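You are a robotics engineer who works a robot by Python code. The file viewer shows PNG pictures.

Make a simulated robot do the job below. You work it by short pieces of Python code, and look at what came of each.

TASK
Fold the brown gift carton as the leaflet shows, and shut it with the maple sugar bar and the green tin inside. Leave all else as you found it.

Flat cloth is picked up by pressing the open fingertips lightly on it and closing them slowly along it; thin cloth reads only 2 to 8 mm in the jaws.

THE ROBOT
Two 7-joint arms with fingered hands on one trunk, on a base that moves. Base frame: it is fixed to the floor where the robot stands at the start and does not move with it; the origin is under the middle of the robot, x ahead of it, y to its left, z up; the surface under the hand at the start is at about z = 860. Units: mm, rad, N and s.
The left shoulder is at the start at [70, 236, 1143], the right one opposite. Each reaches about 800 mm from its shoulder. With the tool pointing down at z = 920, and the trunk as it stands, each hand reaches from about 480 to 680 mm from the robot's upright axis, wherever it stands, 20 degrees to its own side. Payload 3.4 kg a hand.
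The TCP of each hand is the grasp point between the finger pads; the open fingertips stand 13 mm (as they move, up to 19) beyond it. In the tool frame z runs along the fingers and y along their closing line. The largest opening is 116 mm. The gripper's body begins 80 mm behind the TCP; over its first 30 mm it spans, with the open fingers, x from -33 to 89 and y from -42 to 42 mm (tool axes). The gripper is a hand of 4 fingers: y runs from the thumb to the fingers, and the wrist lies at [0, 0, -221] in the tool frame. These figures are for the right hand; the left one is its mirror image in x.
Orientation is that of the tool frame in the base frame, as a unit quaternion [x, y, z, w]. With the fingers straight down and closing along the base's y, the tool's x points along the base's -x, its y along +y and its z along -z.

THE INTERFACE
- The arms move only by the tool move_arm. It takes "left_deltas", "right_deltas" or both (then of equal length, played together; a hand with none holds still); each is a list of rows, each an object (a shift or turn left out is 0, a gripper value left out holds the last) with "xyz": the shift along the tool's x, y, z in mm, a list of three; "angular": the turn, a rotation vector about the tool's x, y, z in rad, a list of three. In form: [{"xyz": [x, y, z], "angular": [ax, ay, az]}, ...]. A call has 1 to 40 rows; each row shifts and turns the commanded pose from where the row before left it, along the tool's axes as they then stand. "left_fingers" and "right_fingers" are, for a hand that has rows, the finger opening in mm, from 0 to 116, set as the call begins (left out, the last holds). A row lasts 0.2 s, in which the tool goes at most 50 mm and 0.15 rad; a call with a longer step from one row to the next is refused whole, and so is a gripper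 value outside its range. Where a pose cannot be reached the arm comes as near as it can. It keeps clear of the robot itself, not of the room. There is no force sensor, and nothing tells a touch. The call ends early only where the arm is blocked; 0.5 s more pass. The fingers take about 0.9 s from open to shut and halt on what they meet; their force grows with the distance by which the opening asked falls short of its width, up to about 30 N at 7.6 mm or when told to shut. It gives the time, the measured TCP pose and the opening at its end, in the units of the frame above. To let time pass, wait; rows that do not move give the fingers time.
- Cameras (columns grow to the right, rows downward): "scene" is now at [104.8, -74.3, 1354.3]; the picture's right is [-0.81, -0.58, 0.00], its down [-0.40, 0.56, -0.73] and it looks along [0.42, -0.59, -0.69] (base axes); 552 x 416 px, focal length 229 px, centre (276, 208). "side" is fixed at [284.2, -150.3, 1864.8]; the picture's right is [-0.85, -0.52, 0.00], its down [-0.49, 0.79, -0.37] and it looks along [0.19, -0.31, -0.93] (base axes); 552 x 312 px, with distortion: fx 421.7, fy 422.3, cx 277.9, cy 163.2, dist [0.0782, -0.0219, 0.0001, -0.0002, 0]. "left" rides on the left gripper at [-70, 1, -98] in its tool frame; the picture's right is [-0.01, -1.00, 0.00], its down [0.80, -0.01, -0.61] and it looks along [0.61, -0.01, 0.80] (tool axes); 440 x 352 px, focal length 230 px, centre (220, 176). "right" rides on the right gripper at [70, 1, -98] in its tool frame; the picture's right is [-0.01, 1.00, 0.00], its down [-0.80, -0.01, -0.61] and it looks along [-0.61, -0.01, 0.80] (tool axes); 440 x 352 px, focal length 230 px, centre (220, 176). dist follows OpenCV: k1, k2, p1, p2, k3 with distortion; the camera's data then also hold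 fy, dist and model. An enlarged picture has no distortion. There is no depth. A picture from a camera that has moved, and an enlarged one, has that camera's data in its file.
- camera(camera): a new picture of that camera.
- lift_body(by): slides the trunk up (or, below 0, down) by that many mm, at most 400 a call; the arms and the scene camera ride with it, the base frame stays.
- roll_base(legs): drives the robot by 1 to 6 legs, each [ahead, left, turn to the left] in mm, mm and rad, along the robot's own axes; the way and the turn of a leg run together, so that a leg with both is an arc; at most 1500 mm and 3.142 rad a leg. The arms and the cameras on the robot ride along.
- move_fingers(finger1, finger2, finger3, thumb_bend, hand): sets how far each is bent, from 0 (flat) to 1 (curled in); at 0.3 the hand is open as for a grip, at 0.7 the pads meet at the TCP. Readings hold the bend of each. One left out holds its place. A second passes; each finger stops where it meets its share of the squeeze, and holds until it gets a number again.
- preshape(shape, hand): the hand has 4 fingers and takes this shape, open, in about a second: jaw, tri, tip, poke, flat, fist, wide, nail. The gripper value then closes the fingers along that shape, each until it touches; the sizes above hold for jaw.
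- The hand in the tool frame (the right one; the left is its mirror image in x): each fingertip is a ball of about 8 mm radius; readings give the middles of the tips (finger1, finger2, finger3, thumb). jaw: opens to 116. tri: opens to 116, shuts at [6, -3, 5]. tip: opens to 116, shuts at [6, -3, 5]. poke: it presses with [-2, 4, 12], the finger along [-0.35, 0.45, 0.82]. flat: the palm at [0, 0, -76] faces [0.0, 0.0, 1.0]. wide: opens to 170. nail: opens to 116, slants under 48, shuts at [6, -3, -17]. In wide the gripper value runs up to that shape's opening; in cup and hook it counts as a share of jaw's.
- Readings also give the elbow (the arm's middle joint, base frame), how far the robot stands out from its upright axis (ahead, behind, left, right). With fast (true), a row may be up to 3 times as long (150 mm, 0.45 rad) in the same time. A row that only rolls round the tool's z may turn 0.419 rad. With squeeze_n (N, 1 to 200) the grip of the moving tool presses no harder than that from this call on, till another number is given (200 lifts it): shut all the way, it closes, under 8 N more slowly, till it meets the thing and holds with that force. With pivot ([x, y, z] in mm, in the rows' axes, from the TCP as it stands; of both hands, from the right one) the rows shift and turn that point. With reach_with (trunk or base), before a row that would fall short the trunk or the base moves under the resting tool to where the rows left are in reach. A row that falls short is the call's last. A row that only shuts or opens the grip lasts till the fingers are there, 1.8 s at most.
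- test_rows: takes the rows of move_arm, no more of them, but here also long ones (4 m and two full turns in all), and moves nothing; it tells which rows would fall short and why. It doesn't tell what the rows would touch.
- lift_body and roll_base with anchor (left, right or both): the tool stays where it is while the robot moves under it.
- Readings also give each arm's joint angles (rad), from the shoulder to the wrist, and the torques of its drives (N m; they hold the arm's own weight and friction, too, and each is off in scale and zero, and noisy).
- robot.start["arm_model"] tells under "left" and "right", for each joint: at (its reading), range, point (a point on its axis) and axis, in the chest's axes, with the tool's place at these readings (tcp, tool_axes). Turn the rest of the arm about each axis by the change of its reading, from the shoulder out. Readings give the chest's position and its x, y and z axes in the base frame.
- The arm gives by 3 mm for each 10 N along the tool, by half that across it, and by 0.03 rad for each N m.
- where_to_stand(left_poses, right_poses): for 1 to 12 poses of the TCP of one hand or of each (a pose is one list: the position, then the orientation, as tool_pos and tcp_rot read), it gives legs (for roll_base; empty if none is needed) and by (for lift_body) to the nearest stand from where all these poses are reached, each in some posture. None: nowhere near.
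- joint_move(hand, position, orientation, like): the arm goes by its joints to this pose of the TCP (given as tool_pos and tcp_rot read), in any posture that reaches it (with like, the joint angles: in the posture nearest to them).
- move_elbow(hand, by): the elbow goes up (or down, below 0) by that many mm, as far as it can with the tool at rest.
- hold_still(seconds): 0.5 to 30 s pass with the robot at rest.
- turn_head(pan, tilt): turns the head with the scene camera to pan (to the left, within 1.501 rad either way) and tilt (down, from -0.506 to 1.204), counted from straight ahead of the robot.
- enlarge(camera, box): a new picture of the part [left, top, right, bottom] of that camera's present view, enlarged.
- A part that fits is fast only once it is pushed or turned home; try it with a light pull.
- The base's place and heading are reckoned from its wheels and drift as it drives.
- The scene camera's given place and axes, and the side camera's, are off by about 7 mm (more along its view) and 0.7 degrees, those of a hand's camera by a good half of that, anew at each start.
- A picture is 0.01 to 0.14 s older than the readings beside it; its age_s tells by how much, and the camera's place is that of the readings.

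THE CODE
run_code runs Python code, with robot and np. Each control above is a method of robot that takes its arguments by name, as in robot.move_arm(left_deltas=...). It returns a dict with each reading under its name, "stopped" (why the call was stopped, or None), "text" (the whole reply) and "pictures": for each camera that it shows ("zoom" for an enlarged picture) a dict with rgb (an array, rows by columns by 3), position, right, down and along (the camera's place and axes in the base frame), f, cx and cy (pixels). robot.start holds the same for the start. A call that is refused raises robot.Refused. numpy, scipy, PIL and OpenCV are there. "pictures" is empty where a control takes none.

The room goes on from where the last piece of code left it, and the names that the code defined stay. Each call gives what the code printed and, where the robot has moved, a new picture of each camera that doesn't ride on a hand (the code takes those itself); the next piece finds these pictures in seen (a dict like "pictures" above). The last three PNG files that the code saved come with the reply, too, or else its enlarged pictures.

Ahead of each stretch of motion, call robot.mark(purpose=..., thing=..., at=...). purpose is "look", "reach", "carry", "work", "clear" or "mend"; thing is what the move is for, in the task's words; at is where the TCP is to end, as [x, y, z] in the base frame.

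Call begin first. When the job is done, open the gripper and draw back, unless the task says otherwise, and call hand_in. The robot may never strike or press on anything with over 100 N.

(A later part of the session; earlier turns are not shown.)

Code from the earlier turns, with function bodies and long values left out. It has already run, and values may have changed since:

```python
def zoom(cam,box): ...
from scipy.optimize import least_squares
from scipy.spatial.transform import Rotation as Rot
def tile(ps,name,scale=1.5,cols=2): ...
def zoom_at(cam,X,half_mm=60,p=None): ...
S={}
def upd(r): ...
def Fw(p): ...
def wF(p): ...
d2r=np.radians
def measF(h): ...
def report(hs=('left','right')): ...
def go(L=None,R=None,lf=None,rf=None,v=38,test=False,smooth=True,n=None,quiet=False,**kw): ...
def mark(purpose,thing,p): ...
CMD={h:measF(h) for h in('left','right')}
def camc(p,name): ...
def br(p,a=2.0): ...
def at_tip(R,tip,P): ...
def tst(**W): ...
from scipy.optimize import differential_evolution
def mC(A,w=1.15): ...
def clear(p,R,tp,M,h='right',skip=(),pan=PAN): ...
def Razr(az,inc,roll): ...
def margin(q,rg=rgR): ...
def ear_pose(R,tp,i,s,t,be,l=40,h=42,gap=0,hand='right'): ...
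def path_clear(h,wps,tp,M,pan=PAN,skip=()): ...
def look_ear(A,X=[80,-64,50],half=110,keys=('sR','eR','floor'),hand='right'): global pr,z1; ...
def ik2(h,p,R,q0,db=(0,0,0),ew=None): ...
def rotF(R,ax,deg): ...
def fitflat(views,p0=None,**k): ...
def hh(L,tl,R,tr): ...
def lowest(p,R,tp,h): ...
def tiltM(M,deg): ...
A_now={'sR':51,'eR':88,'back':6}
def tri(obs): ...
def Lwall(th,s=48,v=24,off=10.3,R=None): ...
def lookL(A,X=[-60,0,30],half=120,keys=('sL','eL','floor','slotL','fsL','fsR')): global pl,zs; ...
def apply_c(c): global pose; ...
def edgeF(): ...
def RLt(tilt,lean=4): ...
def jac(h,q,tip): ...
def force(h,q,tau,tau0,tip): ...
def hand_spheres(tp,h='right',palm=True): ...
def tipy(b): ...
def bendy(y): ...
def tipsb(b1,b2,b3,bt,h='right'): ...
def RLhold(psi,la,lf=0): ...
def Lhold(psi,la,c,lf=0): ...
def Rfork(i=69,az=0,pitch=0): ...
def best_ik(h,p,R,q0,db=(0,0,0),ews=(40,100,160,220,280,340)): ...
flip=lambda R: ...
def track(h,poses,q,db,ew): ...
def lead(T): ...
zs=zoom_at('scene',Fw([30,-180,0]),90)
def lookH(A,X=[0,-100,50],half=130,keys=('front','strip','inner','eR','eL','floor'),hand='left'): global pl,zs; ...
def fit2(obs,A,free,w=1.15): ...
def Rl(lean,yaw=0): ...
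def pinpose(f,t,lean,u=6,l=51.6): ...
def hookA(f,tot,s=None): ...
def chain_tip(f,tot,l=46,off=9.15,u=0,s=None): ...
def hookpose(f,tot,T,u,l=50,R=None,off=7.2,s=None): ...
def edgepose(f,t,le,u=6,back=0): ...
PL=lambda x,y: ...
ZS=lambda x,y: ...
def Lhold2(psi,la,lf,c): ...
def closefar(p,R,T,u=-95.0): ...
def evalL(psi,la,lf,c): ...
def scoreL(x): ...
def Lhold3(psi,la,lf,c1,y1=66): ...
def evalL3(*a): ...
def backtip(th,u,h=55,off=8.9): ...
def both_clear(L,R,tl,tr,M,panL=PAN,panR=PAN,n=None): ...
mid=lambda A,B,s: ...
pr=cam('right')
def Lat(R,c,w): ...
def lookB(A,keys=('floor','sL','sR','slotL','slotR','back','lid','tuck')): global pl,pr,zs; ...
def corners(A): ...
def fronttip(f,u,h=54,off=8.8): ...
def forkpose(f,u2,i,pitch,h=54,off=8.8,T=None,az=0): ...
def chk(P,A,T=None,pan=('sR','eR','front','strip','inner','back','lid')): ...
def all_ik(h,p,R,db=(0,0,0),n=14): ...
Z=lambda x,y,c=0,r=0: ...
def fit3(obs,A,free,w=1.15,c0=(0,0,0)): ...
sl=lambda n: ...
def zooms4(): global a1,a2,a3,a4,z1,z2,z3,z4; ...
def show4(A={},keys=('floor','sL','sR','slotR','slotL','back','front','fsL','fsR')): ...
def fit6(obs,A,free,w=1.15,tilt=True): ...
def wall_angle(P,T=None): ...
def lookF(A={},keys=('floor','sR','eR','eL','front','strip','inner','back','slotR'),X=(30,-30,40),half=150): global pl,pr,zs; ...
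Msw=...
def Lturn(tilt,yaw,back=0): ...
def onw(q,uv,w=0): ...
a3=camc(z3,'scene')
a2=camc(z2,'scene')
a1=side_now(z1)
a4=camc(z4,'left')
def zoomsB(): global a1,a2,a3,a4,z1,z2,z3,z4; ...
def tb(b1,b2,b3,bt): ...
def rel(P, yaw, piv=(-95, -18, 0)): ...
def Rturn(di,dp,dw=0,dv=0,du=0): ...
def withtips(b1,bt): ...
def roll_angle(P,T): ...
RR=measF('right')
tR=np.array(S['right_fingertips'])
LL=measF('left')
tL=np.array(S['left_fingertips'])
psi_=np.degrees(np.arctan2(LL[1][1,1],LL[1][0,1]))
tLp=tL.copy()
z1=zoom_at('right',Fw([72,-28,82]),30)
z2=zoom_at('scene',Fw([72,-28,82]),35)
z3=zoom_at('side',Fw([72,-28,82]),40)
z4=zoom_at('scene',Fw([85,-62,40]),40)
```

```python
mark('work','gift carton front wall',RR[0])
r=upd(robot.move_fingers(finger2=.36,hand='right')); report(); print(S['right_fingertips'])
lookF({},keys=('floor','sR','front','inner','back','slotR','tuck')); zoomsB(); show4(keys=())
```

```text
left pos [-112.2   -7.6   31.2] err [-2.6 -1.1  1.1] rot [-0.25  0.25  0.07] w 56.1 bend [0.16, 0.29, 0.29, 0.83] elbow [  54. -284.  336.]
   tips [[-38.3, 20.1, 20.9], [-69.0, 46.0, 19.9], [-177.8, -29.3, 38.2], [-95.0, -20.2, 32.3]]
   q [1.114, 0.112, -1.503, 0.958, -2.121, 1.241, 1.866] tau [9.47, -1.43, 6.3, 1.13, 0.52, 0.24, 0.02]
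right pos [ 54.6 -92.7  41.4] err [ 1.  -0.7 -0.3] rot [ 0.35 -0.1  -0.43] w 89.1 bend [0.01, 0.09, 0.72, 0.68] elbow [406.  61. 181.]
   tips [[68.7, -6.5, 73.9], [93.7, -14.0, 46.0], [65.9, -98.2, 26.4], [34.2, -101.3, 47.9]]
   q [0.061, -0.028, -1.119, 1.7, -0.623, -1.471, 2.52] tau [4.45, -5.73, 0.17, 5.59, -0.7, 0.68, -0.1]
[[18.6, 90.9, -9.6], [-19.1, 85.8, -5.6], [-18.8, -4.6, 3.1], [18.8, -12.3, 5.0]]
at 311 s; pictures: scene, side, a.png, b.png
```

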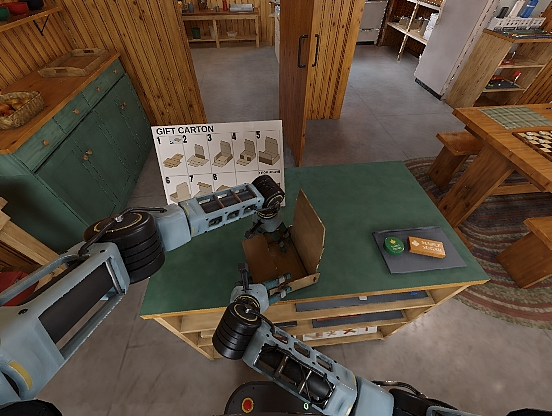

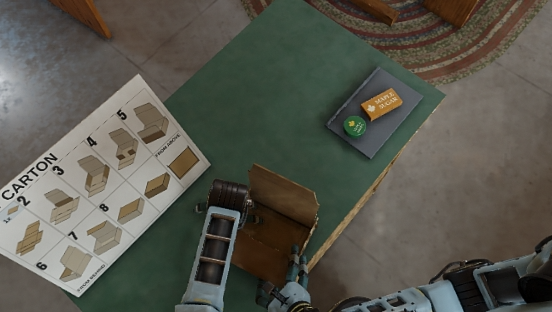

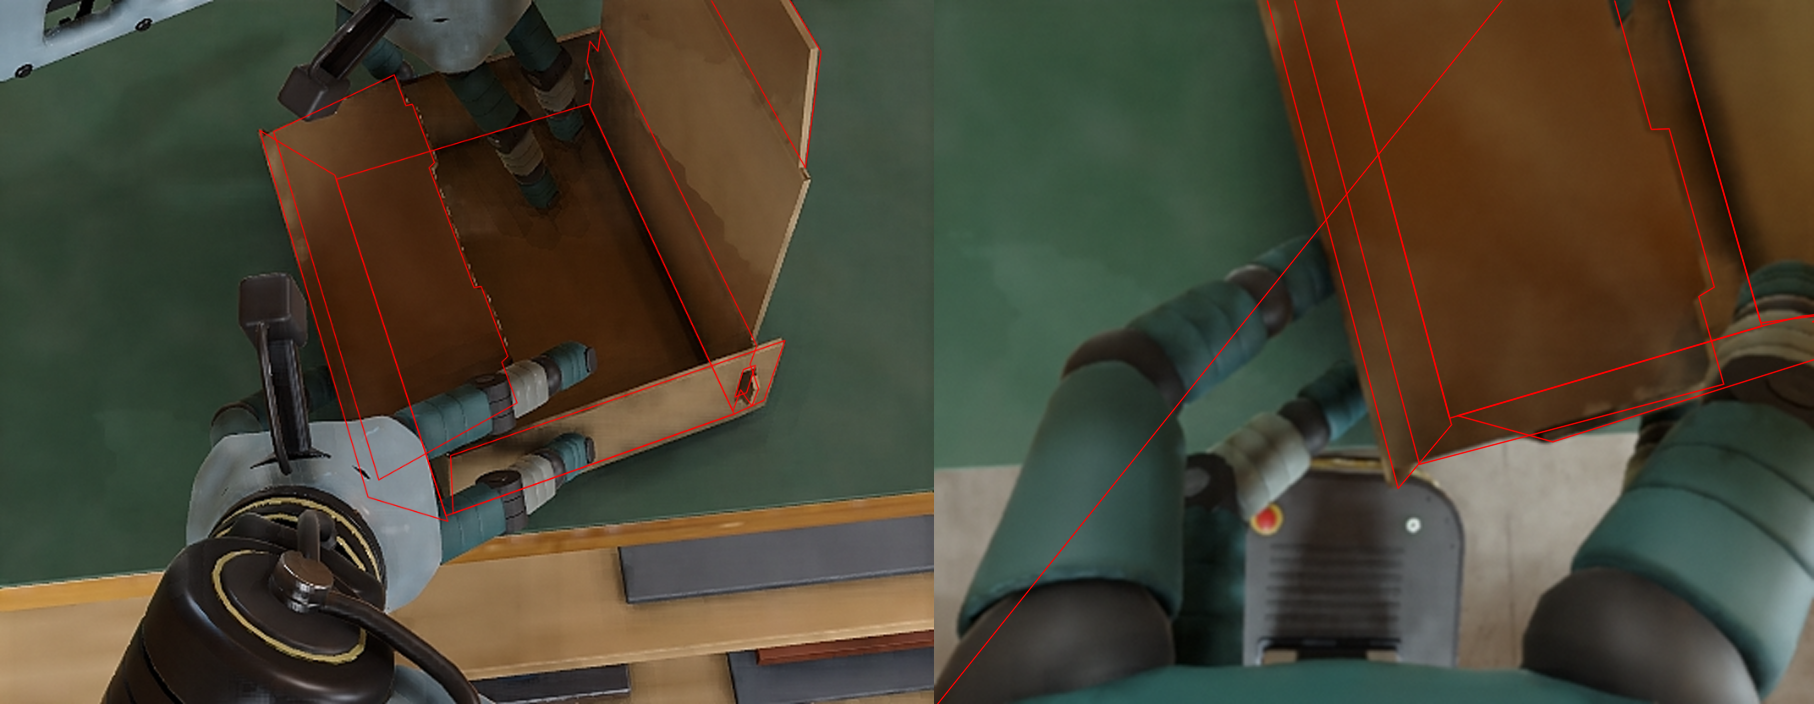

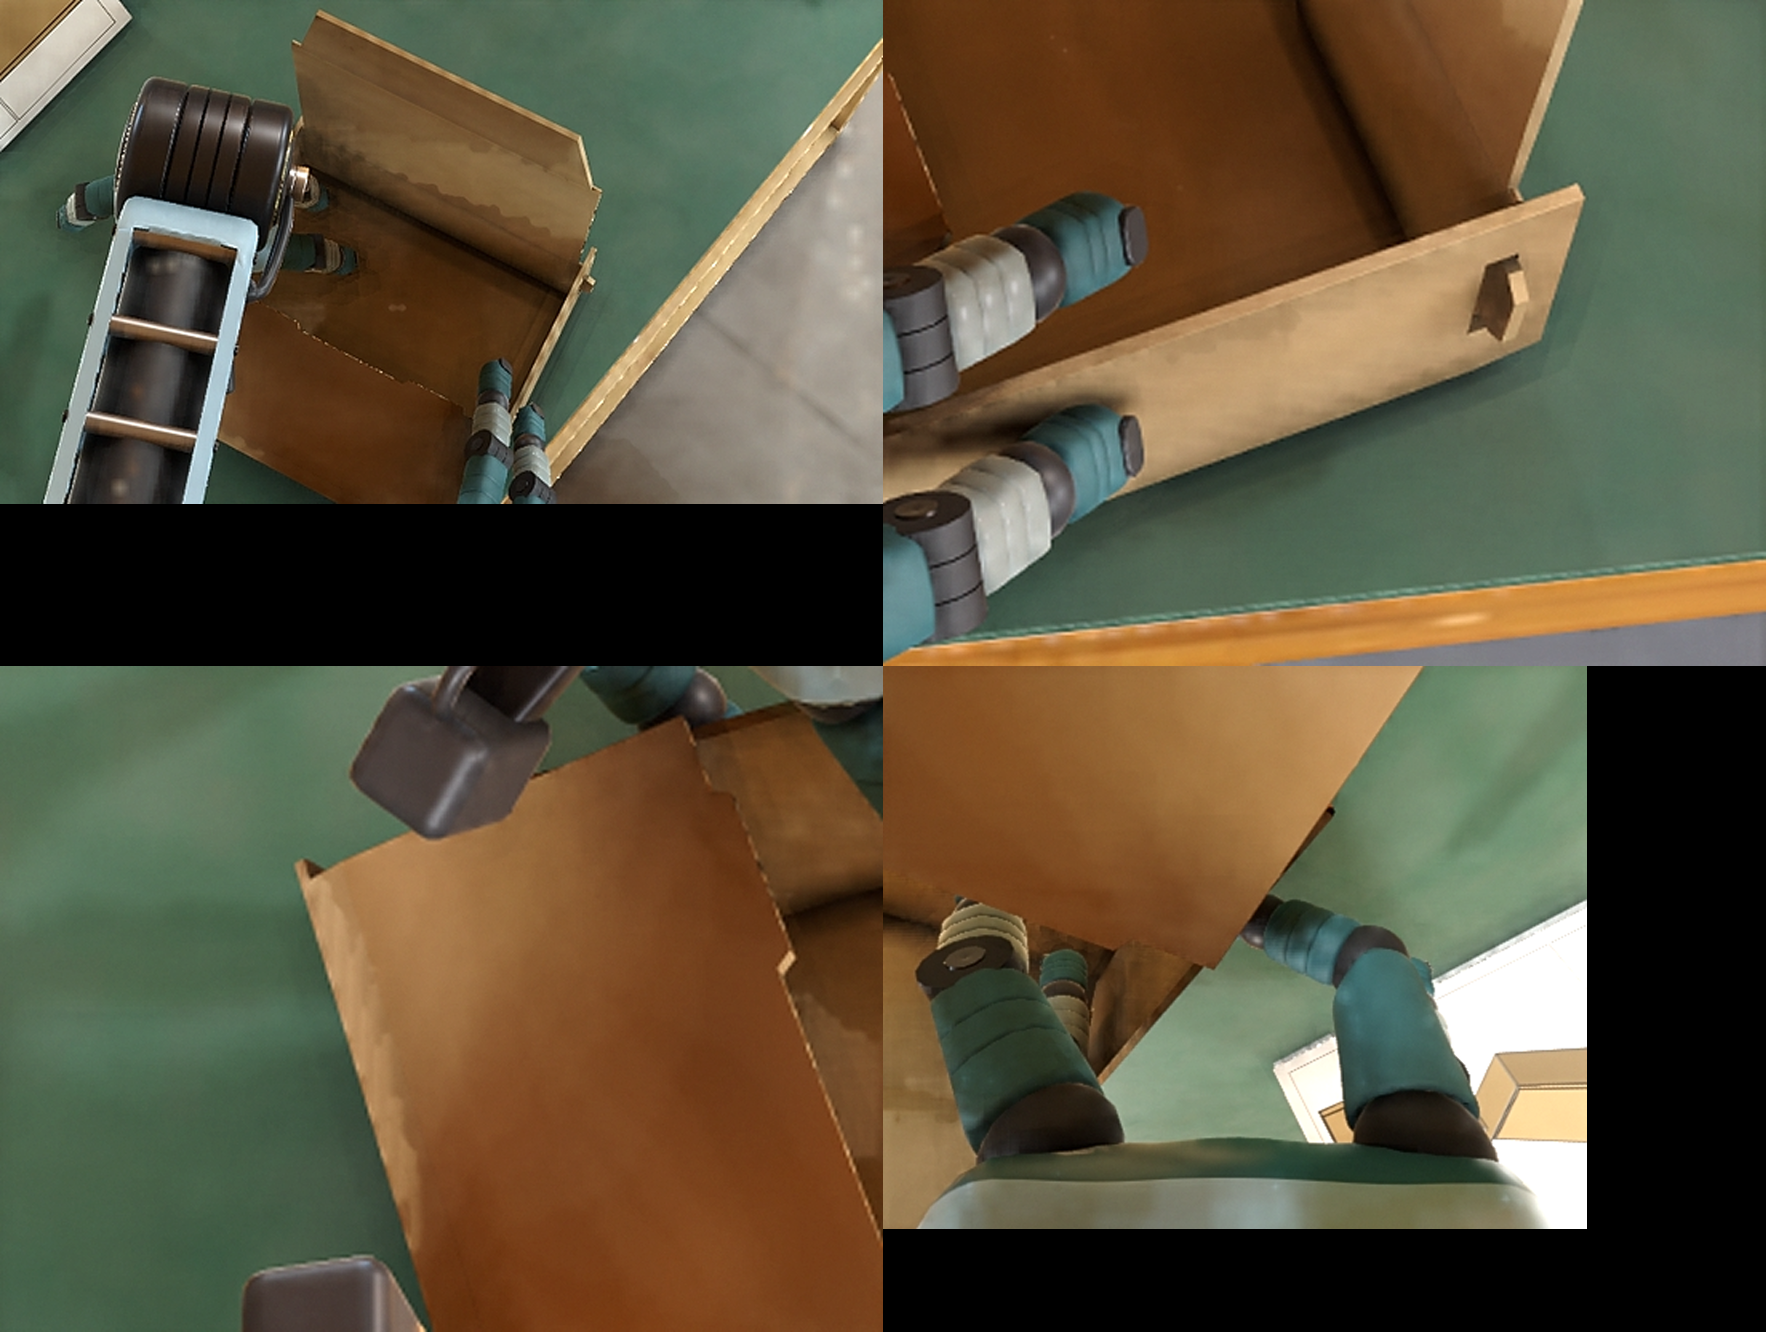

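```python
tR=np.array(S['right_fingertips']); p,R_=CMD['right']; X2=p+R_@tR[1]
t2=np.array([-19,76,-.6]); Rn=rotF(rotF(R_,[0,1,0],-2),[1,0,0],2); P=at_tip(Rn,t2,X2); print(P[0]-p)
mark('work','gift carton front wall',P[0])
r=go(R=[P],n=5,squeeze_n=200); report(['left']); print(S['right_fingertips'])
lookF({'front':70},keys=('floor','sR','front','inner','back','slotR','tuck'))
```

```text
[5.435 8.139 1.453]
t 312.1 5 rows
right pos [ 59.8 -84.7  42.9] err [ 0.8 -0.8 -0.2] rot [ 0.15  0.02 -0.16] w 88.0 bend [0.02, 0.16, 0.72, 0.68] elbow [411.  61. 181.]
   tips [[72.5, 0.6, 78.6], [95.2, -11.6, 47.9], [71.6, -89.6, 28.1], [39.5, -92.1, 49.1]]
   q [0.059, -0.021, -1.11, 1.719, -0.616, -1.511, 2.478] tau [4.65, -5.52, 0.35, 5.25, -0.85, 0.39, -0.03]
left pos [-112.    -7.5   31.3] err [-2.4 -1.   1.2] rot [-0.24  0.25  0.22] w 55.6 bend [0.16, 0.29, 0.29, 0.83] elbow [  54. -284.  336.]
   tips [[-38.2, 20.4, 21.0], [-68.9, 46.2, 20.0], [-177.6, -29.4, 38.3], [-93.8, -19.0, 32.7]]
   q [1.114, 0.112, -1.503, 0.96, -2.121, 1.241, 1.868] tau [9.83, -1.75, 6.75, 0.61, 0.35, 0.21, -0.05]
[[18.6, 90.9, -9.6], [-19.0, 79.0, -2.8], [-18.8, -4.6, 3.1], [19.1, -10.8, 4.8]]
at 312 s; pictures: scene, side, a.png
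```

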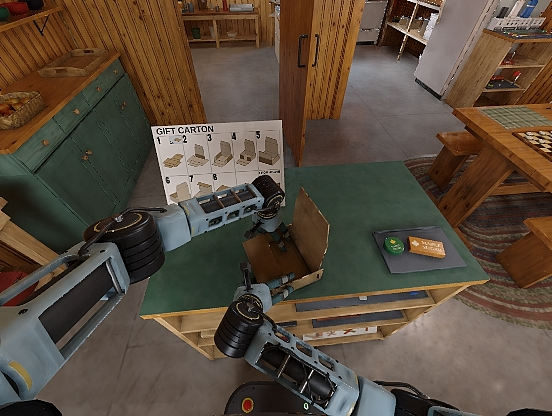

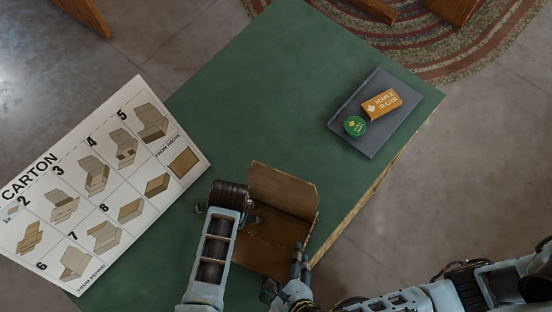

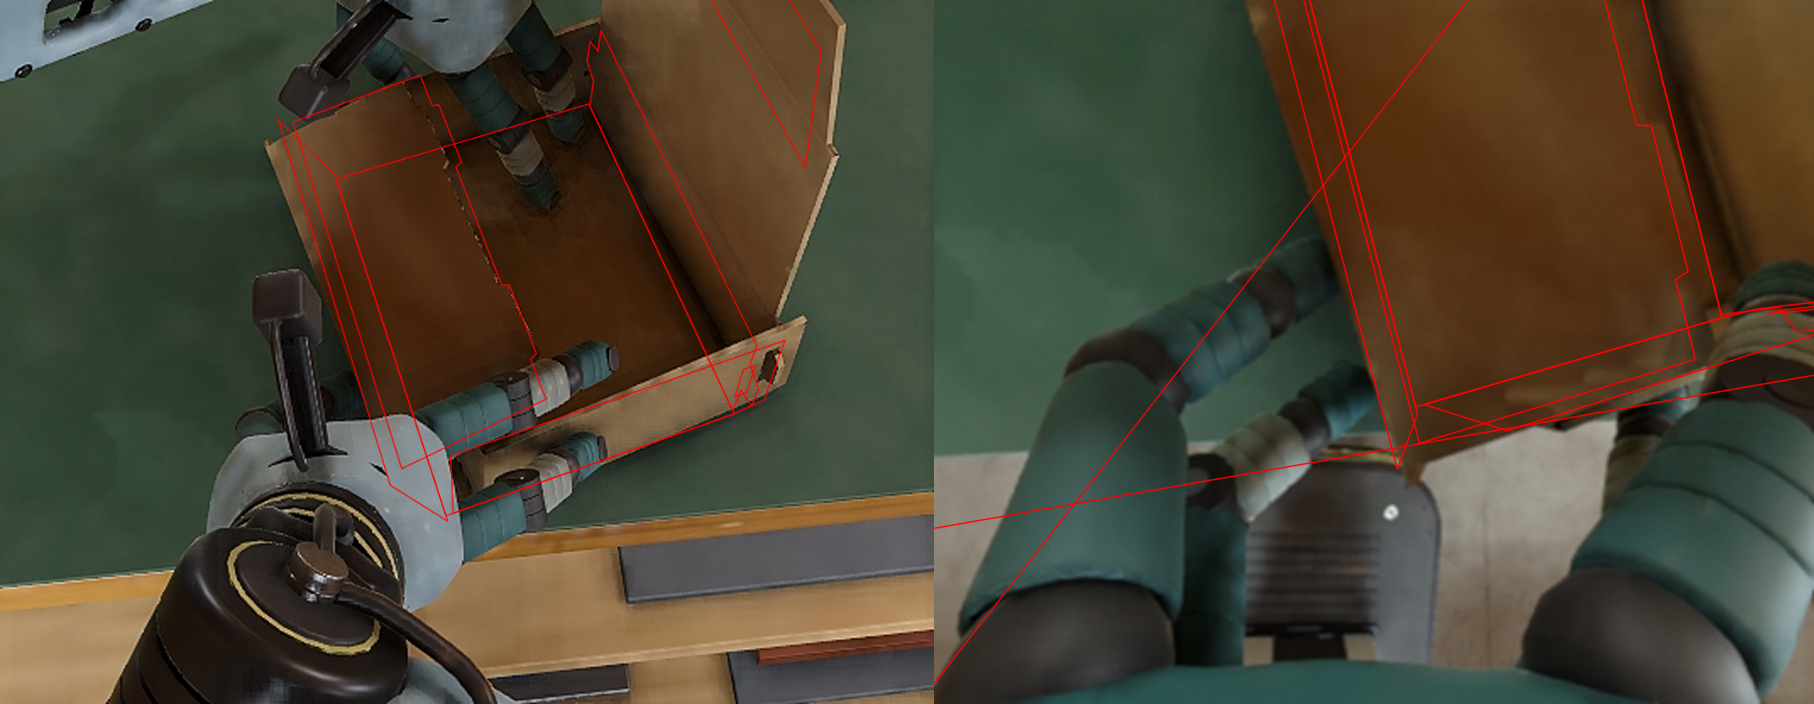

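```python
zoomsB(); show4(keys=())
y1=zoom('right',[330,110,440,220]); y2=zoom_at('scene',Fw([80,-22,82]),28); y3=zoom_at('side',Fw([80,-22,82]),32); y4=zoom_at('scene',Fw([92,-62,40]),35)
tile([br(z,1.6) for z in(y1,y2,y3,y4)],'c.png',1.5)
```

```text
at 312 s; pictures: b.png, c.png
```

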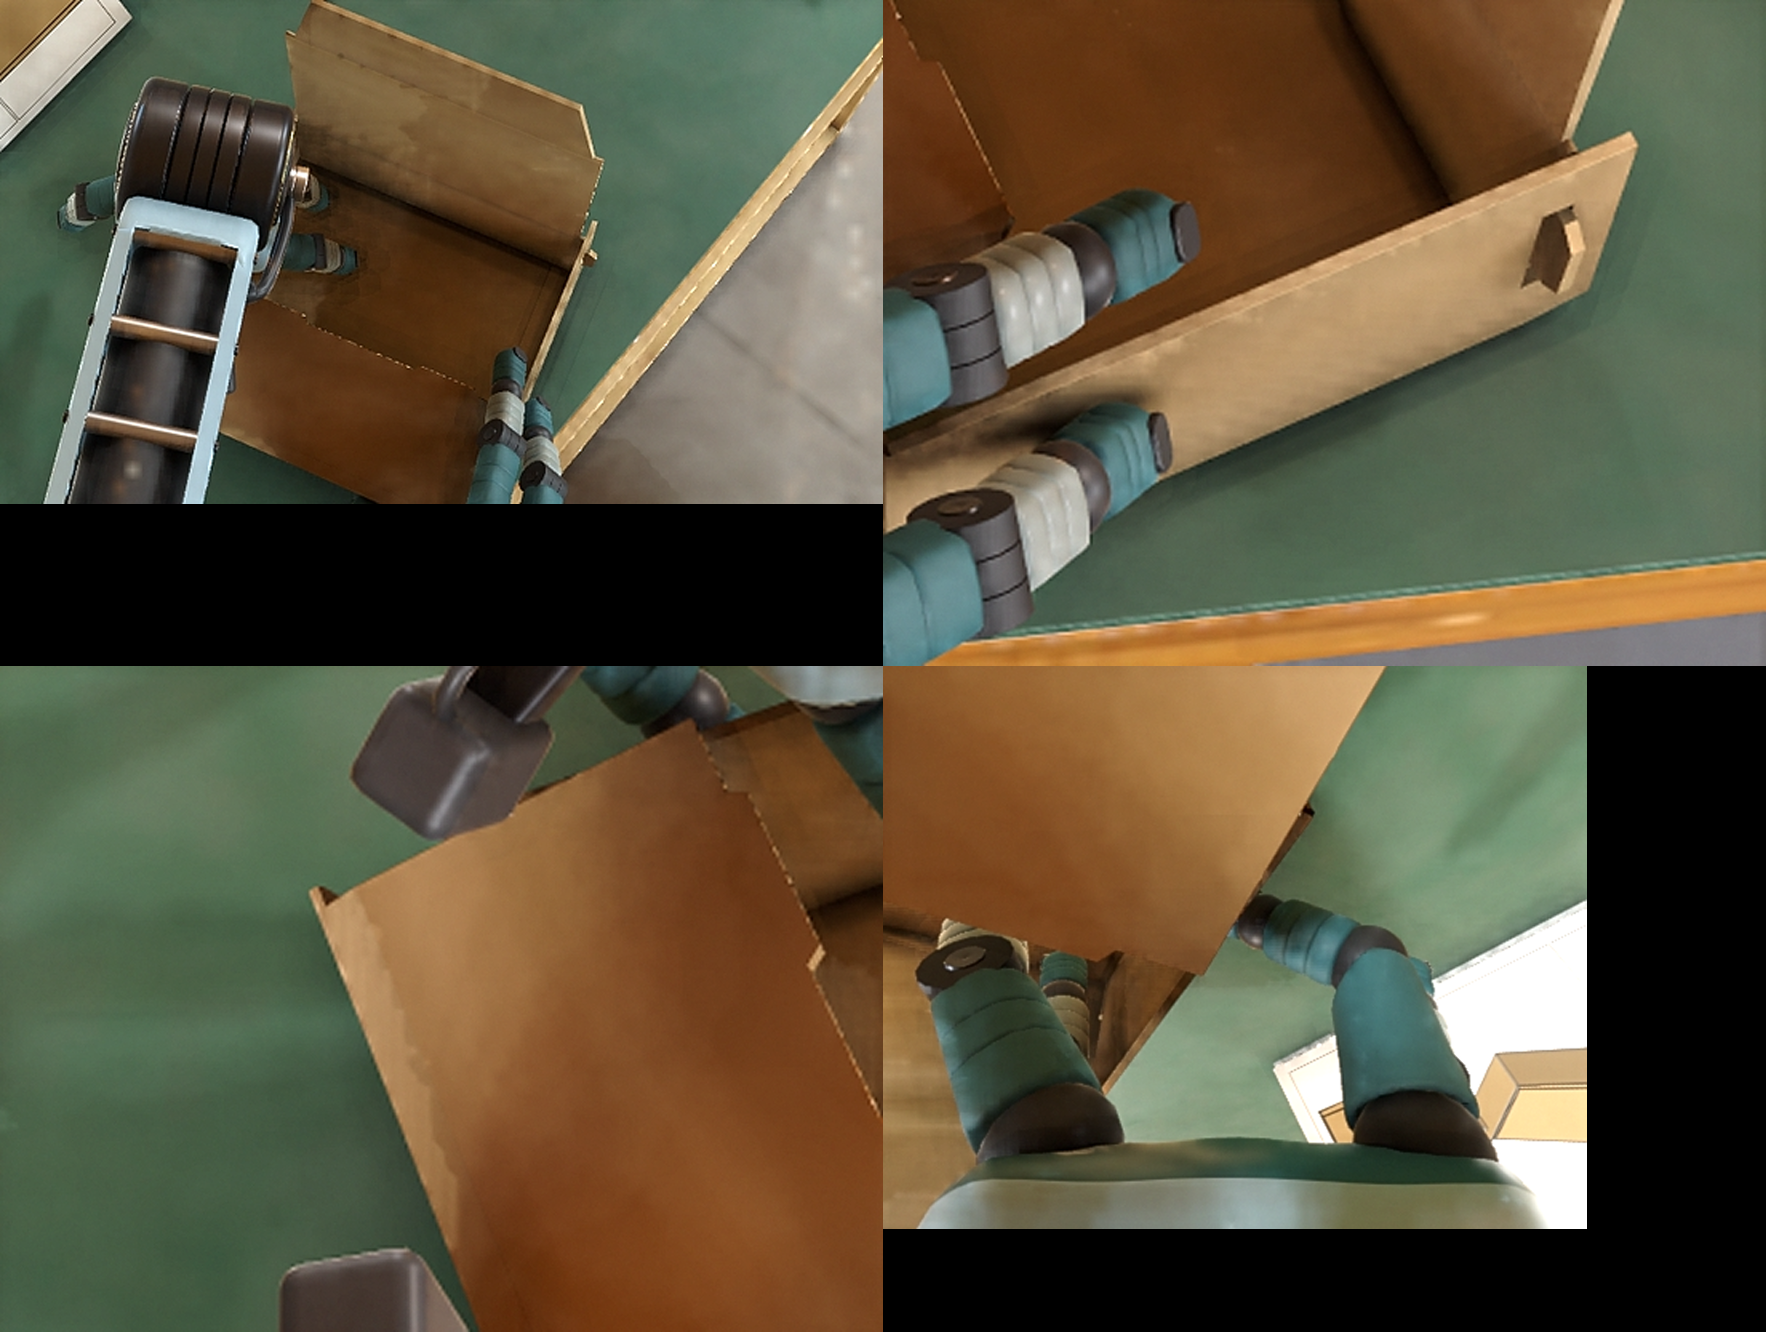

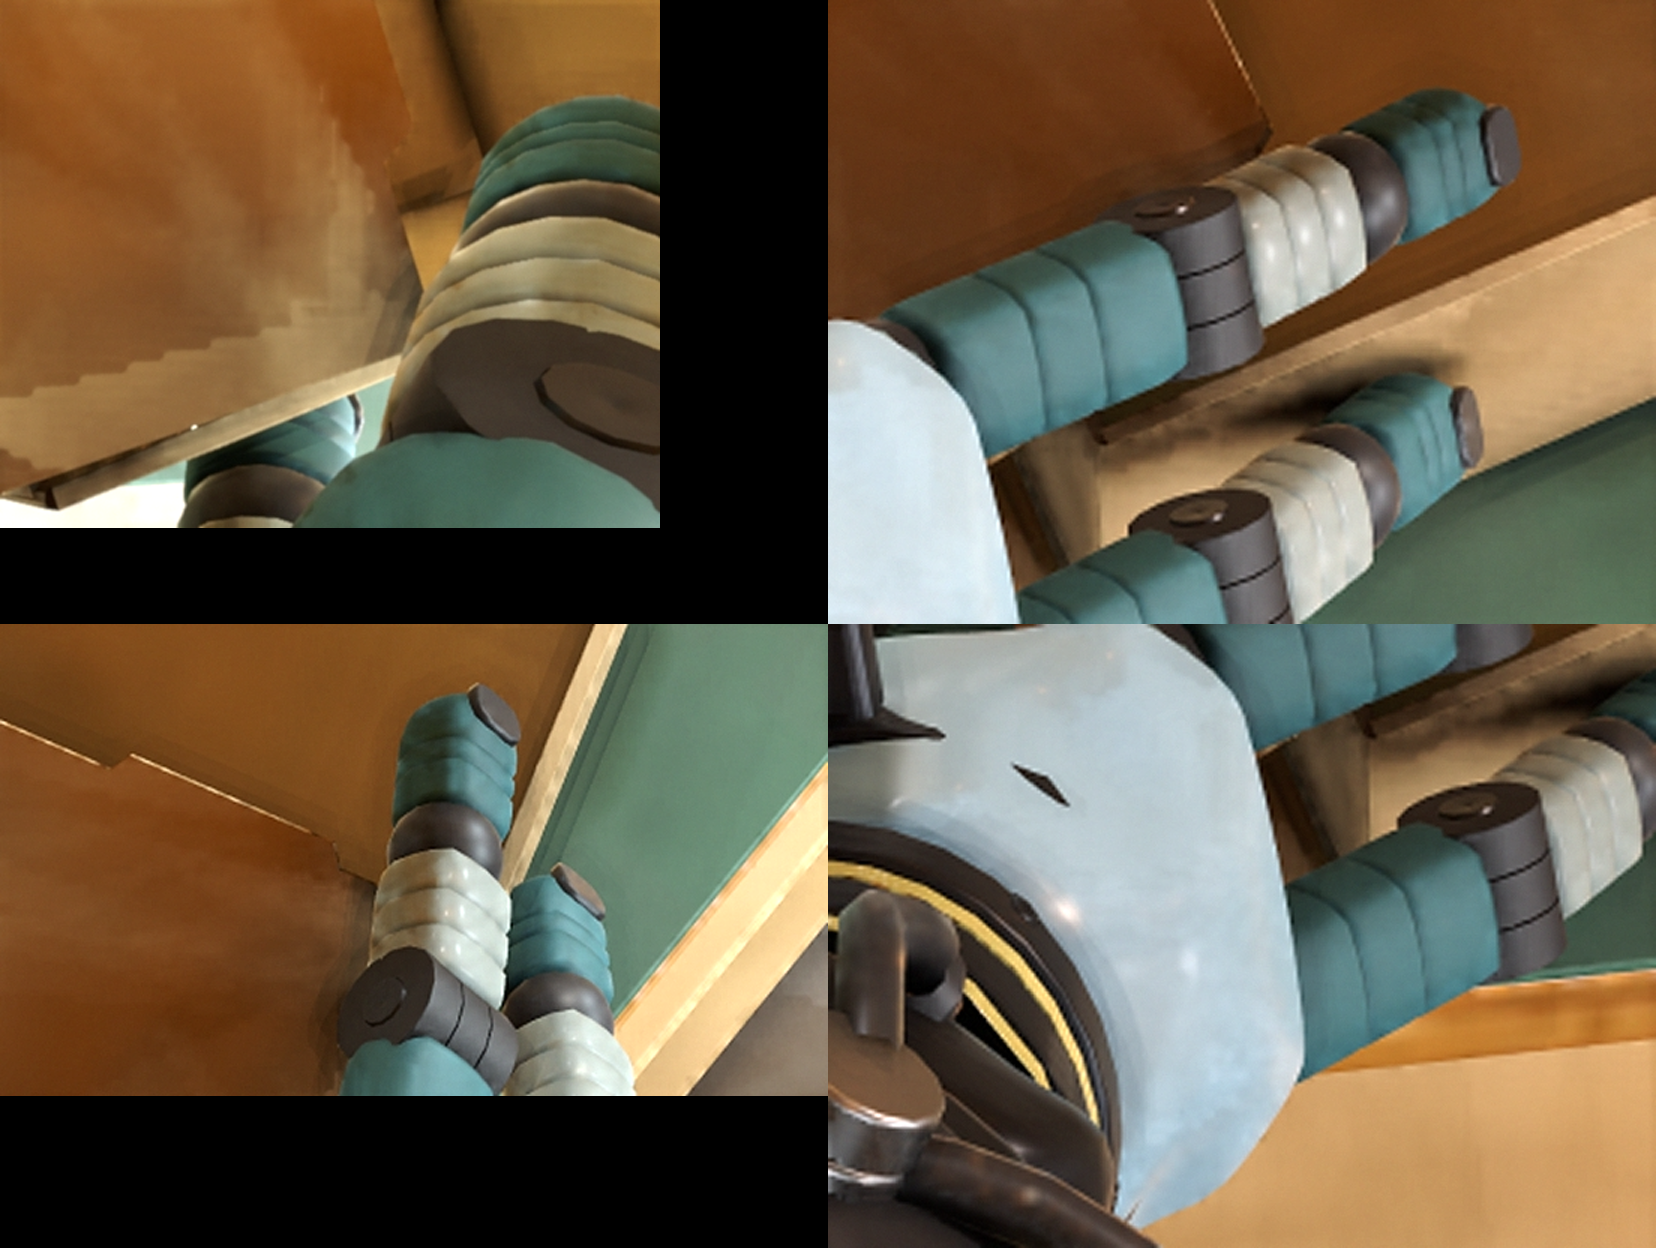

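```python
s_=camc(zs,'scene'); k_=zs['rgb'].shape[1]/934; qr=camc(pr,'right')
obs=[(a3,('front',1),Z(313,888,0,1)),(a3,('inner',1),Z(694,721,0,1)),(a3,('inner',5),Z(810,966,0,1)),(a2,'slotR',Z(1552,245,1)),(a2,('sR',2),Z(1634,139,1)),(a2,('sR',3),Z(1587,287,1)),
     (s_,('tuck',2),ZS(843,27)),(s_,('lid',2),ZS(836,153)),(qr,('front',2),PL(1410,485)),(a4,('inner',1),Z(1204,974,1,1)),(a1,('tuck',2),Z(582,106)),(a1,('sR',2),Z(593,222)),(a1,('lid',1),Z(288,33))]
x,Mx=fit6(obs,A_now,['back','front','strip','sR'])
Mloc={k:np.array([wF(p) for p in P]) for k,P in Mx.items()}; print(Mloc['floor'].round(1))
RR=measF('right'); tR=np.array(S['right_fingertips']); LL=measF('left'); tL=np.array(S['left_fingertips'])
for sk in[('T','2','3'),('1','2','3'),('1','T','3'),('1','2','T')]: print(clear(*RR,tR,Mloc,pan=['inner','front','strip','sR'],skip=sk+('palm','wrist','cam','block')))
print(clear(*RR,tR,Mloc,pan=['inner','front'],skip=('1','2','3','T')),clear(*LL,tL,Mloc,'left',pan=['inner','sL','back']))
```

```text
{'back': 88.7, 'front': 60.1, 'strip': 99.6, 'sR': 89.9} [ 0.1  6.5 -3.5 -1.3 -0.9 -1. ] res [ 0.7  0.1 -0.7 -0.5 -0.7 -0.  -1.9 -0.6  0.1 -0.1 -1.3  0.2 -0.3 -0.7 -0.3  0.4  1.1 -0.2 -0.9 -2.3  0.2  0.3  2.7 -1.1  1.1 -0.6]
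[[-81.9 -65.5   0.3]
 [ 90.3 -54.8   3. ]
 [ 82.1  78.5  -0.1]
 [-90.1  67.9  -2.7]]
{'inner': (0.1, '1d0.4'), 'front': (47.0, '1p0.7'), 'strip': (43.0, '1p0.5'), 'sR': (9.2, '1d0.0')}
{'inner': (5.7, 'Td0.0'), 'front': (-1.7, 'Td0.0'), 'strip': (1.2, 'Td0.0'), 'sR': (55.7, 'Td0.0')}
{'inner': (17.5, '2d0.6'), 'front': (34.9, '2p0.7'), 'strip': (34.3, '2p0.5'), 'sR': (-1.1, '2d0.0')}
{'inner': (24.2, '3d0.1'), 'front': (8.1, '3d0.0'), 'strip': (19.7, '3d0.3'), 'sR': (33.3, '3d0.0')}
{'inner': (46.4, 'palm'), 'front': (43.2, 'palm')} {'inner': (15.6, '1p0.7'), 'sL': (-0.7, 'Td0.0'), 'back': (14.8, '2d0.0')}
at 312 s; pictures: none, as the robot has not moved
```

```python
apply_c((0,6.5,-3.5)); A_now.update(front=60,strip=99); report()
RR=measF('right'); tR=np.array(S['right_fingertips']); LL=measF('left'); tL=np.array(S['left_fingertips'])
def decomp(R):
    s=least_squares(lambda x:Rot.from_matrix(Rfork(*x)@R.T).as_rotvec(),[50,-10,10]); return s.x.round(1)
print(decomp(RR[1]))
def sweep(i,az,pt,h=55):
    out=[]
    for f,b2 in[(60,.16),(66,.22),(72,.28),(78,.33),(84,.37),(90,.4)]:
        T=tR.copy(); T[1]=tb(0,b2,0,0)[1]; P=forkpose(f,94,i,pt,h=h,off=8,T=T,az=az); M=mC({**A_now,'front':f,'strip':98})
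        out.append(clear(*P,T,M,pan=['inner'],skip=('T','3'))['inner'])
        if f in(60,90): out.append((P[0]+T@P[1].T).round(0)[[0,1,3]].tolist())
    return out
for a in[(53,-17,12),(45,-17,16),(40,-17,18),(45,-10,16),(40,-10,18),(50,-5,12),(40,-17,12)]: print(a,sweep(*a))
```

```text
left pos [-112.7   -7.1   31.3] err [-2.4 -0.8  1.2] rot [-0.22  0.26  0.22] w 55.6 bend [0.16, 0.29, 0.29, 0.83] elbow [  36. -293.  336.]
   tips [[-37.2, 16.2, 21.0], [-66.4, 43.8, 20.0], [-179.4, -25.0, 38.3], [-95.2, -19.7, 32.7]]
   q [1.114, 0.112, -1.503, 0.96, -2.121, 1.241, 1.868] tau [9.83, -1.75, 6.75, 0.61, 0.35, 0.21, -0.05]
right pos [ 54.1 -94.7  42.9] err [ 0.8 -0.8 -0.2] rot [ 0.16  0.01 -0.16] w 88.0 bend [0.02, 0.16, 0.72, 0.68] elbow [414.  29. 181.]
   tips [[72.0, -10.3, 78.6], [93.9, -23.9, 47.9], [65.6, -100.3, 28.1], [33.4, -100.8, 49.1]]
   q [0.059, -0.021, -1.11, 1.719, -0.616, -1.511, 2.478] tau [4.65, -5.52, 0.35, 5.25, -0.85, 0.39, -0.03]
[ 54.4 -17.3  11.2]
(53, -17, 12) [(-3.3, '1d0.6'), [[73.0, -11.0, 75.0], [94.0, -24.0, 44.0], [34.0, -101.0, 45.0]], (1.1, '1d0.4'), (6.2, '1d0.3'), (12.0, '1d0.1'), (12.4, '2d0.3'), (9.6, '2d0.1'), [[86.0, 15.0, 87.0], [94.0, -20.0, 43.0], [47.0, -75.0, 56.0]]]
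(45, -17, 16) [(-2.0, '1d0.4'), [[77.0, -14.0, 80.0], [94.0, -22.0, 45.0], [37.0, -101.0, 45.0]], (3.1, '1d0.3'), (9.2, '1d0.1'), (15.5, '1d0.1'), (13.1, '2d0.1'), (9.8, '2d0.0'), [[91.0, 13.0, 92.0], [94.0, -17.0, 44.0], [51.0, -75.0, 56.0]]]
(40, -17, 18) [(-0.7, '1d0.4'), [[80.0, -15.0, 82.0], [94.0, -20.0, 45.0], [39.0, -101.0, 45.0]], (4.6, '1d0.3'), (10.9, '1d0.1'), (17.1, '2d0.1'), (13.4, '2d0.0'), (9.5, '2d0.0'), [[94.0, 12.0, 94.0], [94.0, -16.0, 44.0], [53.0, -75.0, 56.0]]]
(45, -10, 16) [(1.2, '1d0.6'), [[75.0, -10.0, 81.0], [94.0, -16.0, 47.0], [47.0, -101.0, 45.0]], (6.0, '1d0.4'), (11.5, '1d0.3'), (16.0, '2d0.1'), (12.2, '2d0.1'), (8.4, '2d0.0'), [[86.0, 17.0, 93.0], [94.0, -13.0, 45.0], [58.0, -75.0, 56.0]]]
(40, -10, 18) [(3.2, '1d0.6'), [[78.0, -11.0, 84.0], [94.0, -14.0, 47.0], [49.0, -101.0, 45.0]], (7.7, '1d0.4'), (13.3, '1d0.3'), (16.4, '2d0.1'), (12.2, '2d0.0'), (8.1, '2d0.0'), [[89.0, 16.0, 95.0], [94.0, -11.0, 45.0], [60.0, -75.0, 56.0]]]
(50, -5, 12) [(1.9, '1d0.7'), [[71.0, -5.0, 76.0], [94.0, -13.0, 44.0], [53.0, -101.0, 45.0]], (5.7, '1d0.6'), (10.4, '1d0.4'), (15.7, '1d0.3'), (12.6, '2d0.1'), (9.3, '2d0.1'), [[79.0, 21.0, 88.0], [94.0, -11.0, 44.0], [60.0, -75.0, 56.0]]]
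(40, -17, 12) [(-0.5, '1d0.6'), [[80.0, -11.0, 73.0], [94.0, -21.0, 37.0], [39.0, -101.0, 45.0]], (2.3, '1d0.4'), (7.0, '1d0.3'), (12.2, '1d0.1'), (18.2, '1d0.0'), (14.5, '2d0.1'), [[94.0, 15.0, 84.0], [94.0, -17.0, 38.0], [53.0, -75.0, 56.0]]]
at 312 s; pictures: none, as the robot has not moved
```

```python
Xt=LL[0]+LL[1]@tL[3]; psi_=np.degrees(np.arctan2(LL[1][1,1],LL[1][0,1])); print(psi_)
Msw=[mC({**A_now,'front':f,'strip':st,'inner':inn}) for f,st,inn in[(72,99,0),(78,98,0),(84,97,0),(90,96,0),(90,98,7),(90,100,15)]]; Mn=mC(A_now)
def Lcand(x):
    tilt,yaw,back,b1,b2,dy=x; T=tL.copy(); T[0,1:]=tb(b1,0,0,0)[0,1:]; T[1,1:]=tb(b2,0,0,0)[0,1:]; T[3,1]-=dy; T[3,2]+=dy*.6
    R=rotF(rotF(rotF(LL[1],[-np.sin(d2r(psi_)),np.cos(d2r(psi_)),0],-tilt),[0,0,1],yaw),[1,0,0],-back); return (*at_tip(R,T[3],Xt),T)
def Leval(x):
    p,R,T=Lcand(x); X=p+T@R.T
    return dict(sw=min(clear(p,R,T,M,'left',pan=['inner'],skip=('T',))['inner'] for M in Msw),c=clear(p,R,T,Mn,'left',pan=['back','lid','tuck']),sL=clear(p,R,T,Mn,'left',pan=['sL'],skip=('Td0',))['sL'],X=X.round(1))
def sc(x):
    e=Leval(x); return -min(e['sw'][0],e['c']['back'][0]+1,e['c']['lid'][0],e['c']['tuck'][0]-4,e['sL'][0]+1,(e['X'][1,2]-10.5)*2+4)+2*abs(e['X'][0,2]-10)
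for dy in(3,8):
    s=differential_evolution(lambda x:sc([*x,dy]),[(-25,-5),(-5,20),(-8,10),(0,.2),(0,.3)],popsize=8,maxiter=22,seed=2,polish=False,tol=0)
    print(dy,s.x.round(2),round(s.fun,1),Leval([*s.x,dy]))
```

```text
31.229982282515362
3 [-10.92  11.5   -0.24   0.12   0.2 ] -5.0 {'sw': (5.0, '1p0.2'), 'c': {'back': (4.0, '2d0.0'), 'lid': (10.1, '2d1.0'), 'tuck': (11.0, 'wrist')}, 'sL': (4.4, '2p0.3'), 'X': array([[ -40.8,   30.8,   10. ],
       [ -72.1,   54.1,   13. ],
       [-172.2,  -38. ,   53.1],
       [ -95.2,  -19.7,   32.7]])}
8 [-15.52   9.34  -3.79   0.04   0.27] -6.2 {'sw': (6.7, '1p0.3'), 'c': {'back': (5.6, '2d0.0'), 'lid': (10.5, '2p0.2'), 'tuck': (11.4, 'wrist')}, 'sL': (5.2, '2d0.0'), 'X': array([[ -29.9,   36.8,   10. ],
       [ -72. ,   52.4,   12.1],
       [-166.8,  -32. ,   58.7],
       [ -95.2,  -19.7,   32.7]])}
at 312 s; pictures: none, as the robot has not moved
```

```python
eL_=LL[0]-CMD['left'][0]
Pa=Lcand([-4,9,0,.16,.29,1])[:2]; Pb=Lcand([-9.3,12,0,.16,.29,2]); print((Pb[0]+Pb[2]@Pb[1].T).round(1))
Pc=Lcand([-11.5,12,0,.16,.29,2])[:2]
WL=[(Pa[0]-eL_,Pa[1]),(Pb[0]-eL_,Pb[1]),(Pc[0]-eL_*[1,1,0]+[0,0,-7],Pc[1])]
print(tst(L=WL))
mark('mend','gift carton floor: hold it still',WL[-1][0])
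r=go(L=WL,n=7); report(['right']); print(S['left_fingertips'])
lookF({},keys=('floor','sR','front','inner','back','slotR','tuck')); zoomsB(); show4(keys=())
```

```text
[[ -44.8   28.3   10.8]
 [ -80.2   48.    12.2]
 [-173.4  -39.7   50.9]
 [ -95.2  -19.7   32.7]]
every row is in reach
t 314.0 7 rows
left pos [-112.7  -10.    35. ] err [-1.8 -1.2  8.5] rot [ 1.01 -0.86 -0.19] w 57.9 bend [0.15, 0.28, 0.29, 0.82] elbow [  49. -260.  337.]
   tips [[-44.1, 27.8, 11.5], [-79.6, 47.9, 12.2], [-172.6, -39.7, 53.7], [-94.9, -19.5, 33.9]]
   q [1.127, -0.014, -1.576, 0.864, -2.251, 1.342, 2.15] tau [4.27, -2.9, 3.19, 0.19, 0.57, -0.44, 0.16]
right pos [ 54.5 -96.1  43.7] err [ 1.2 -2.3  0.6] rot [ 0.16  0.01 -0.16] w 87.8 bend [0.02, 0.16, 0.72, 0.68] elbow [409.  31. 182.]
   tips [[72.4, -11.8, 79.4], [94.3, -25.4, 48.7], [66.1, -101.7, 28.9], [33.8, -102.3, 49.9]]
   q [0.059, -0.021, -1.108, 1.714, -0.614, -1.51, 2.48] tau [5.41, -6.0, -0.01, 6.25, -0.79, 0.64, -0.14]
[[-19.0, 79.5, -2.6], [19.2, 67.6, 5.2], [19.0, -66.7, 3.7], [-18.8, 6.5, -3.2]]
at 314 s; pictures: scene, side, a.png, b.png
```

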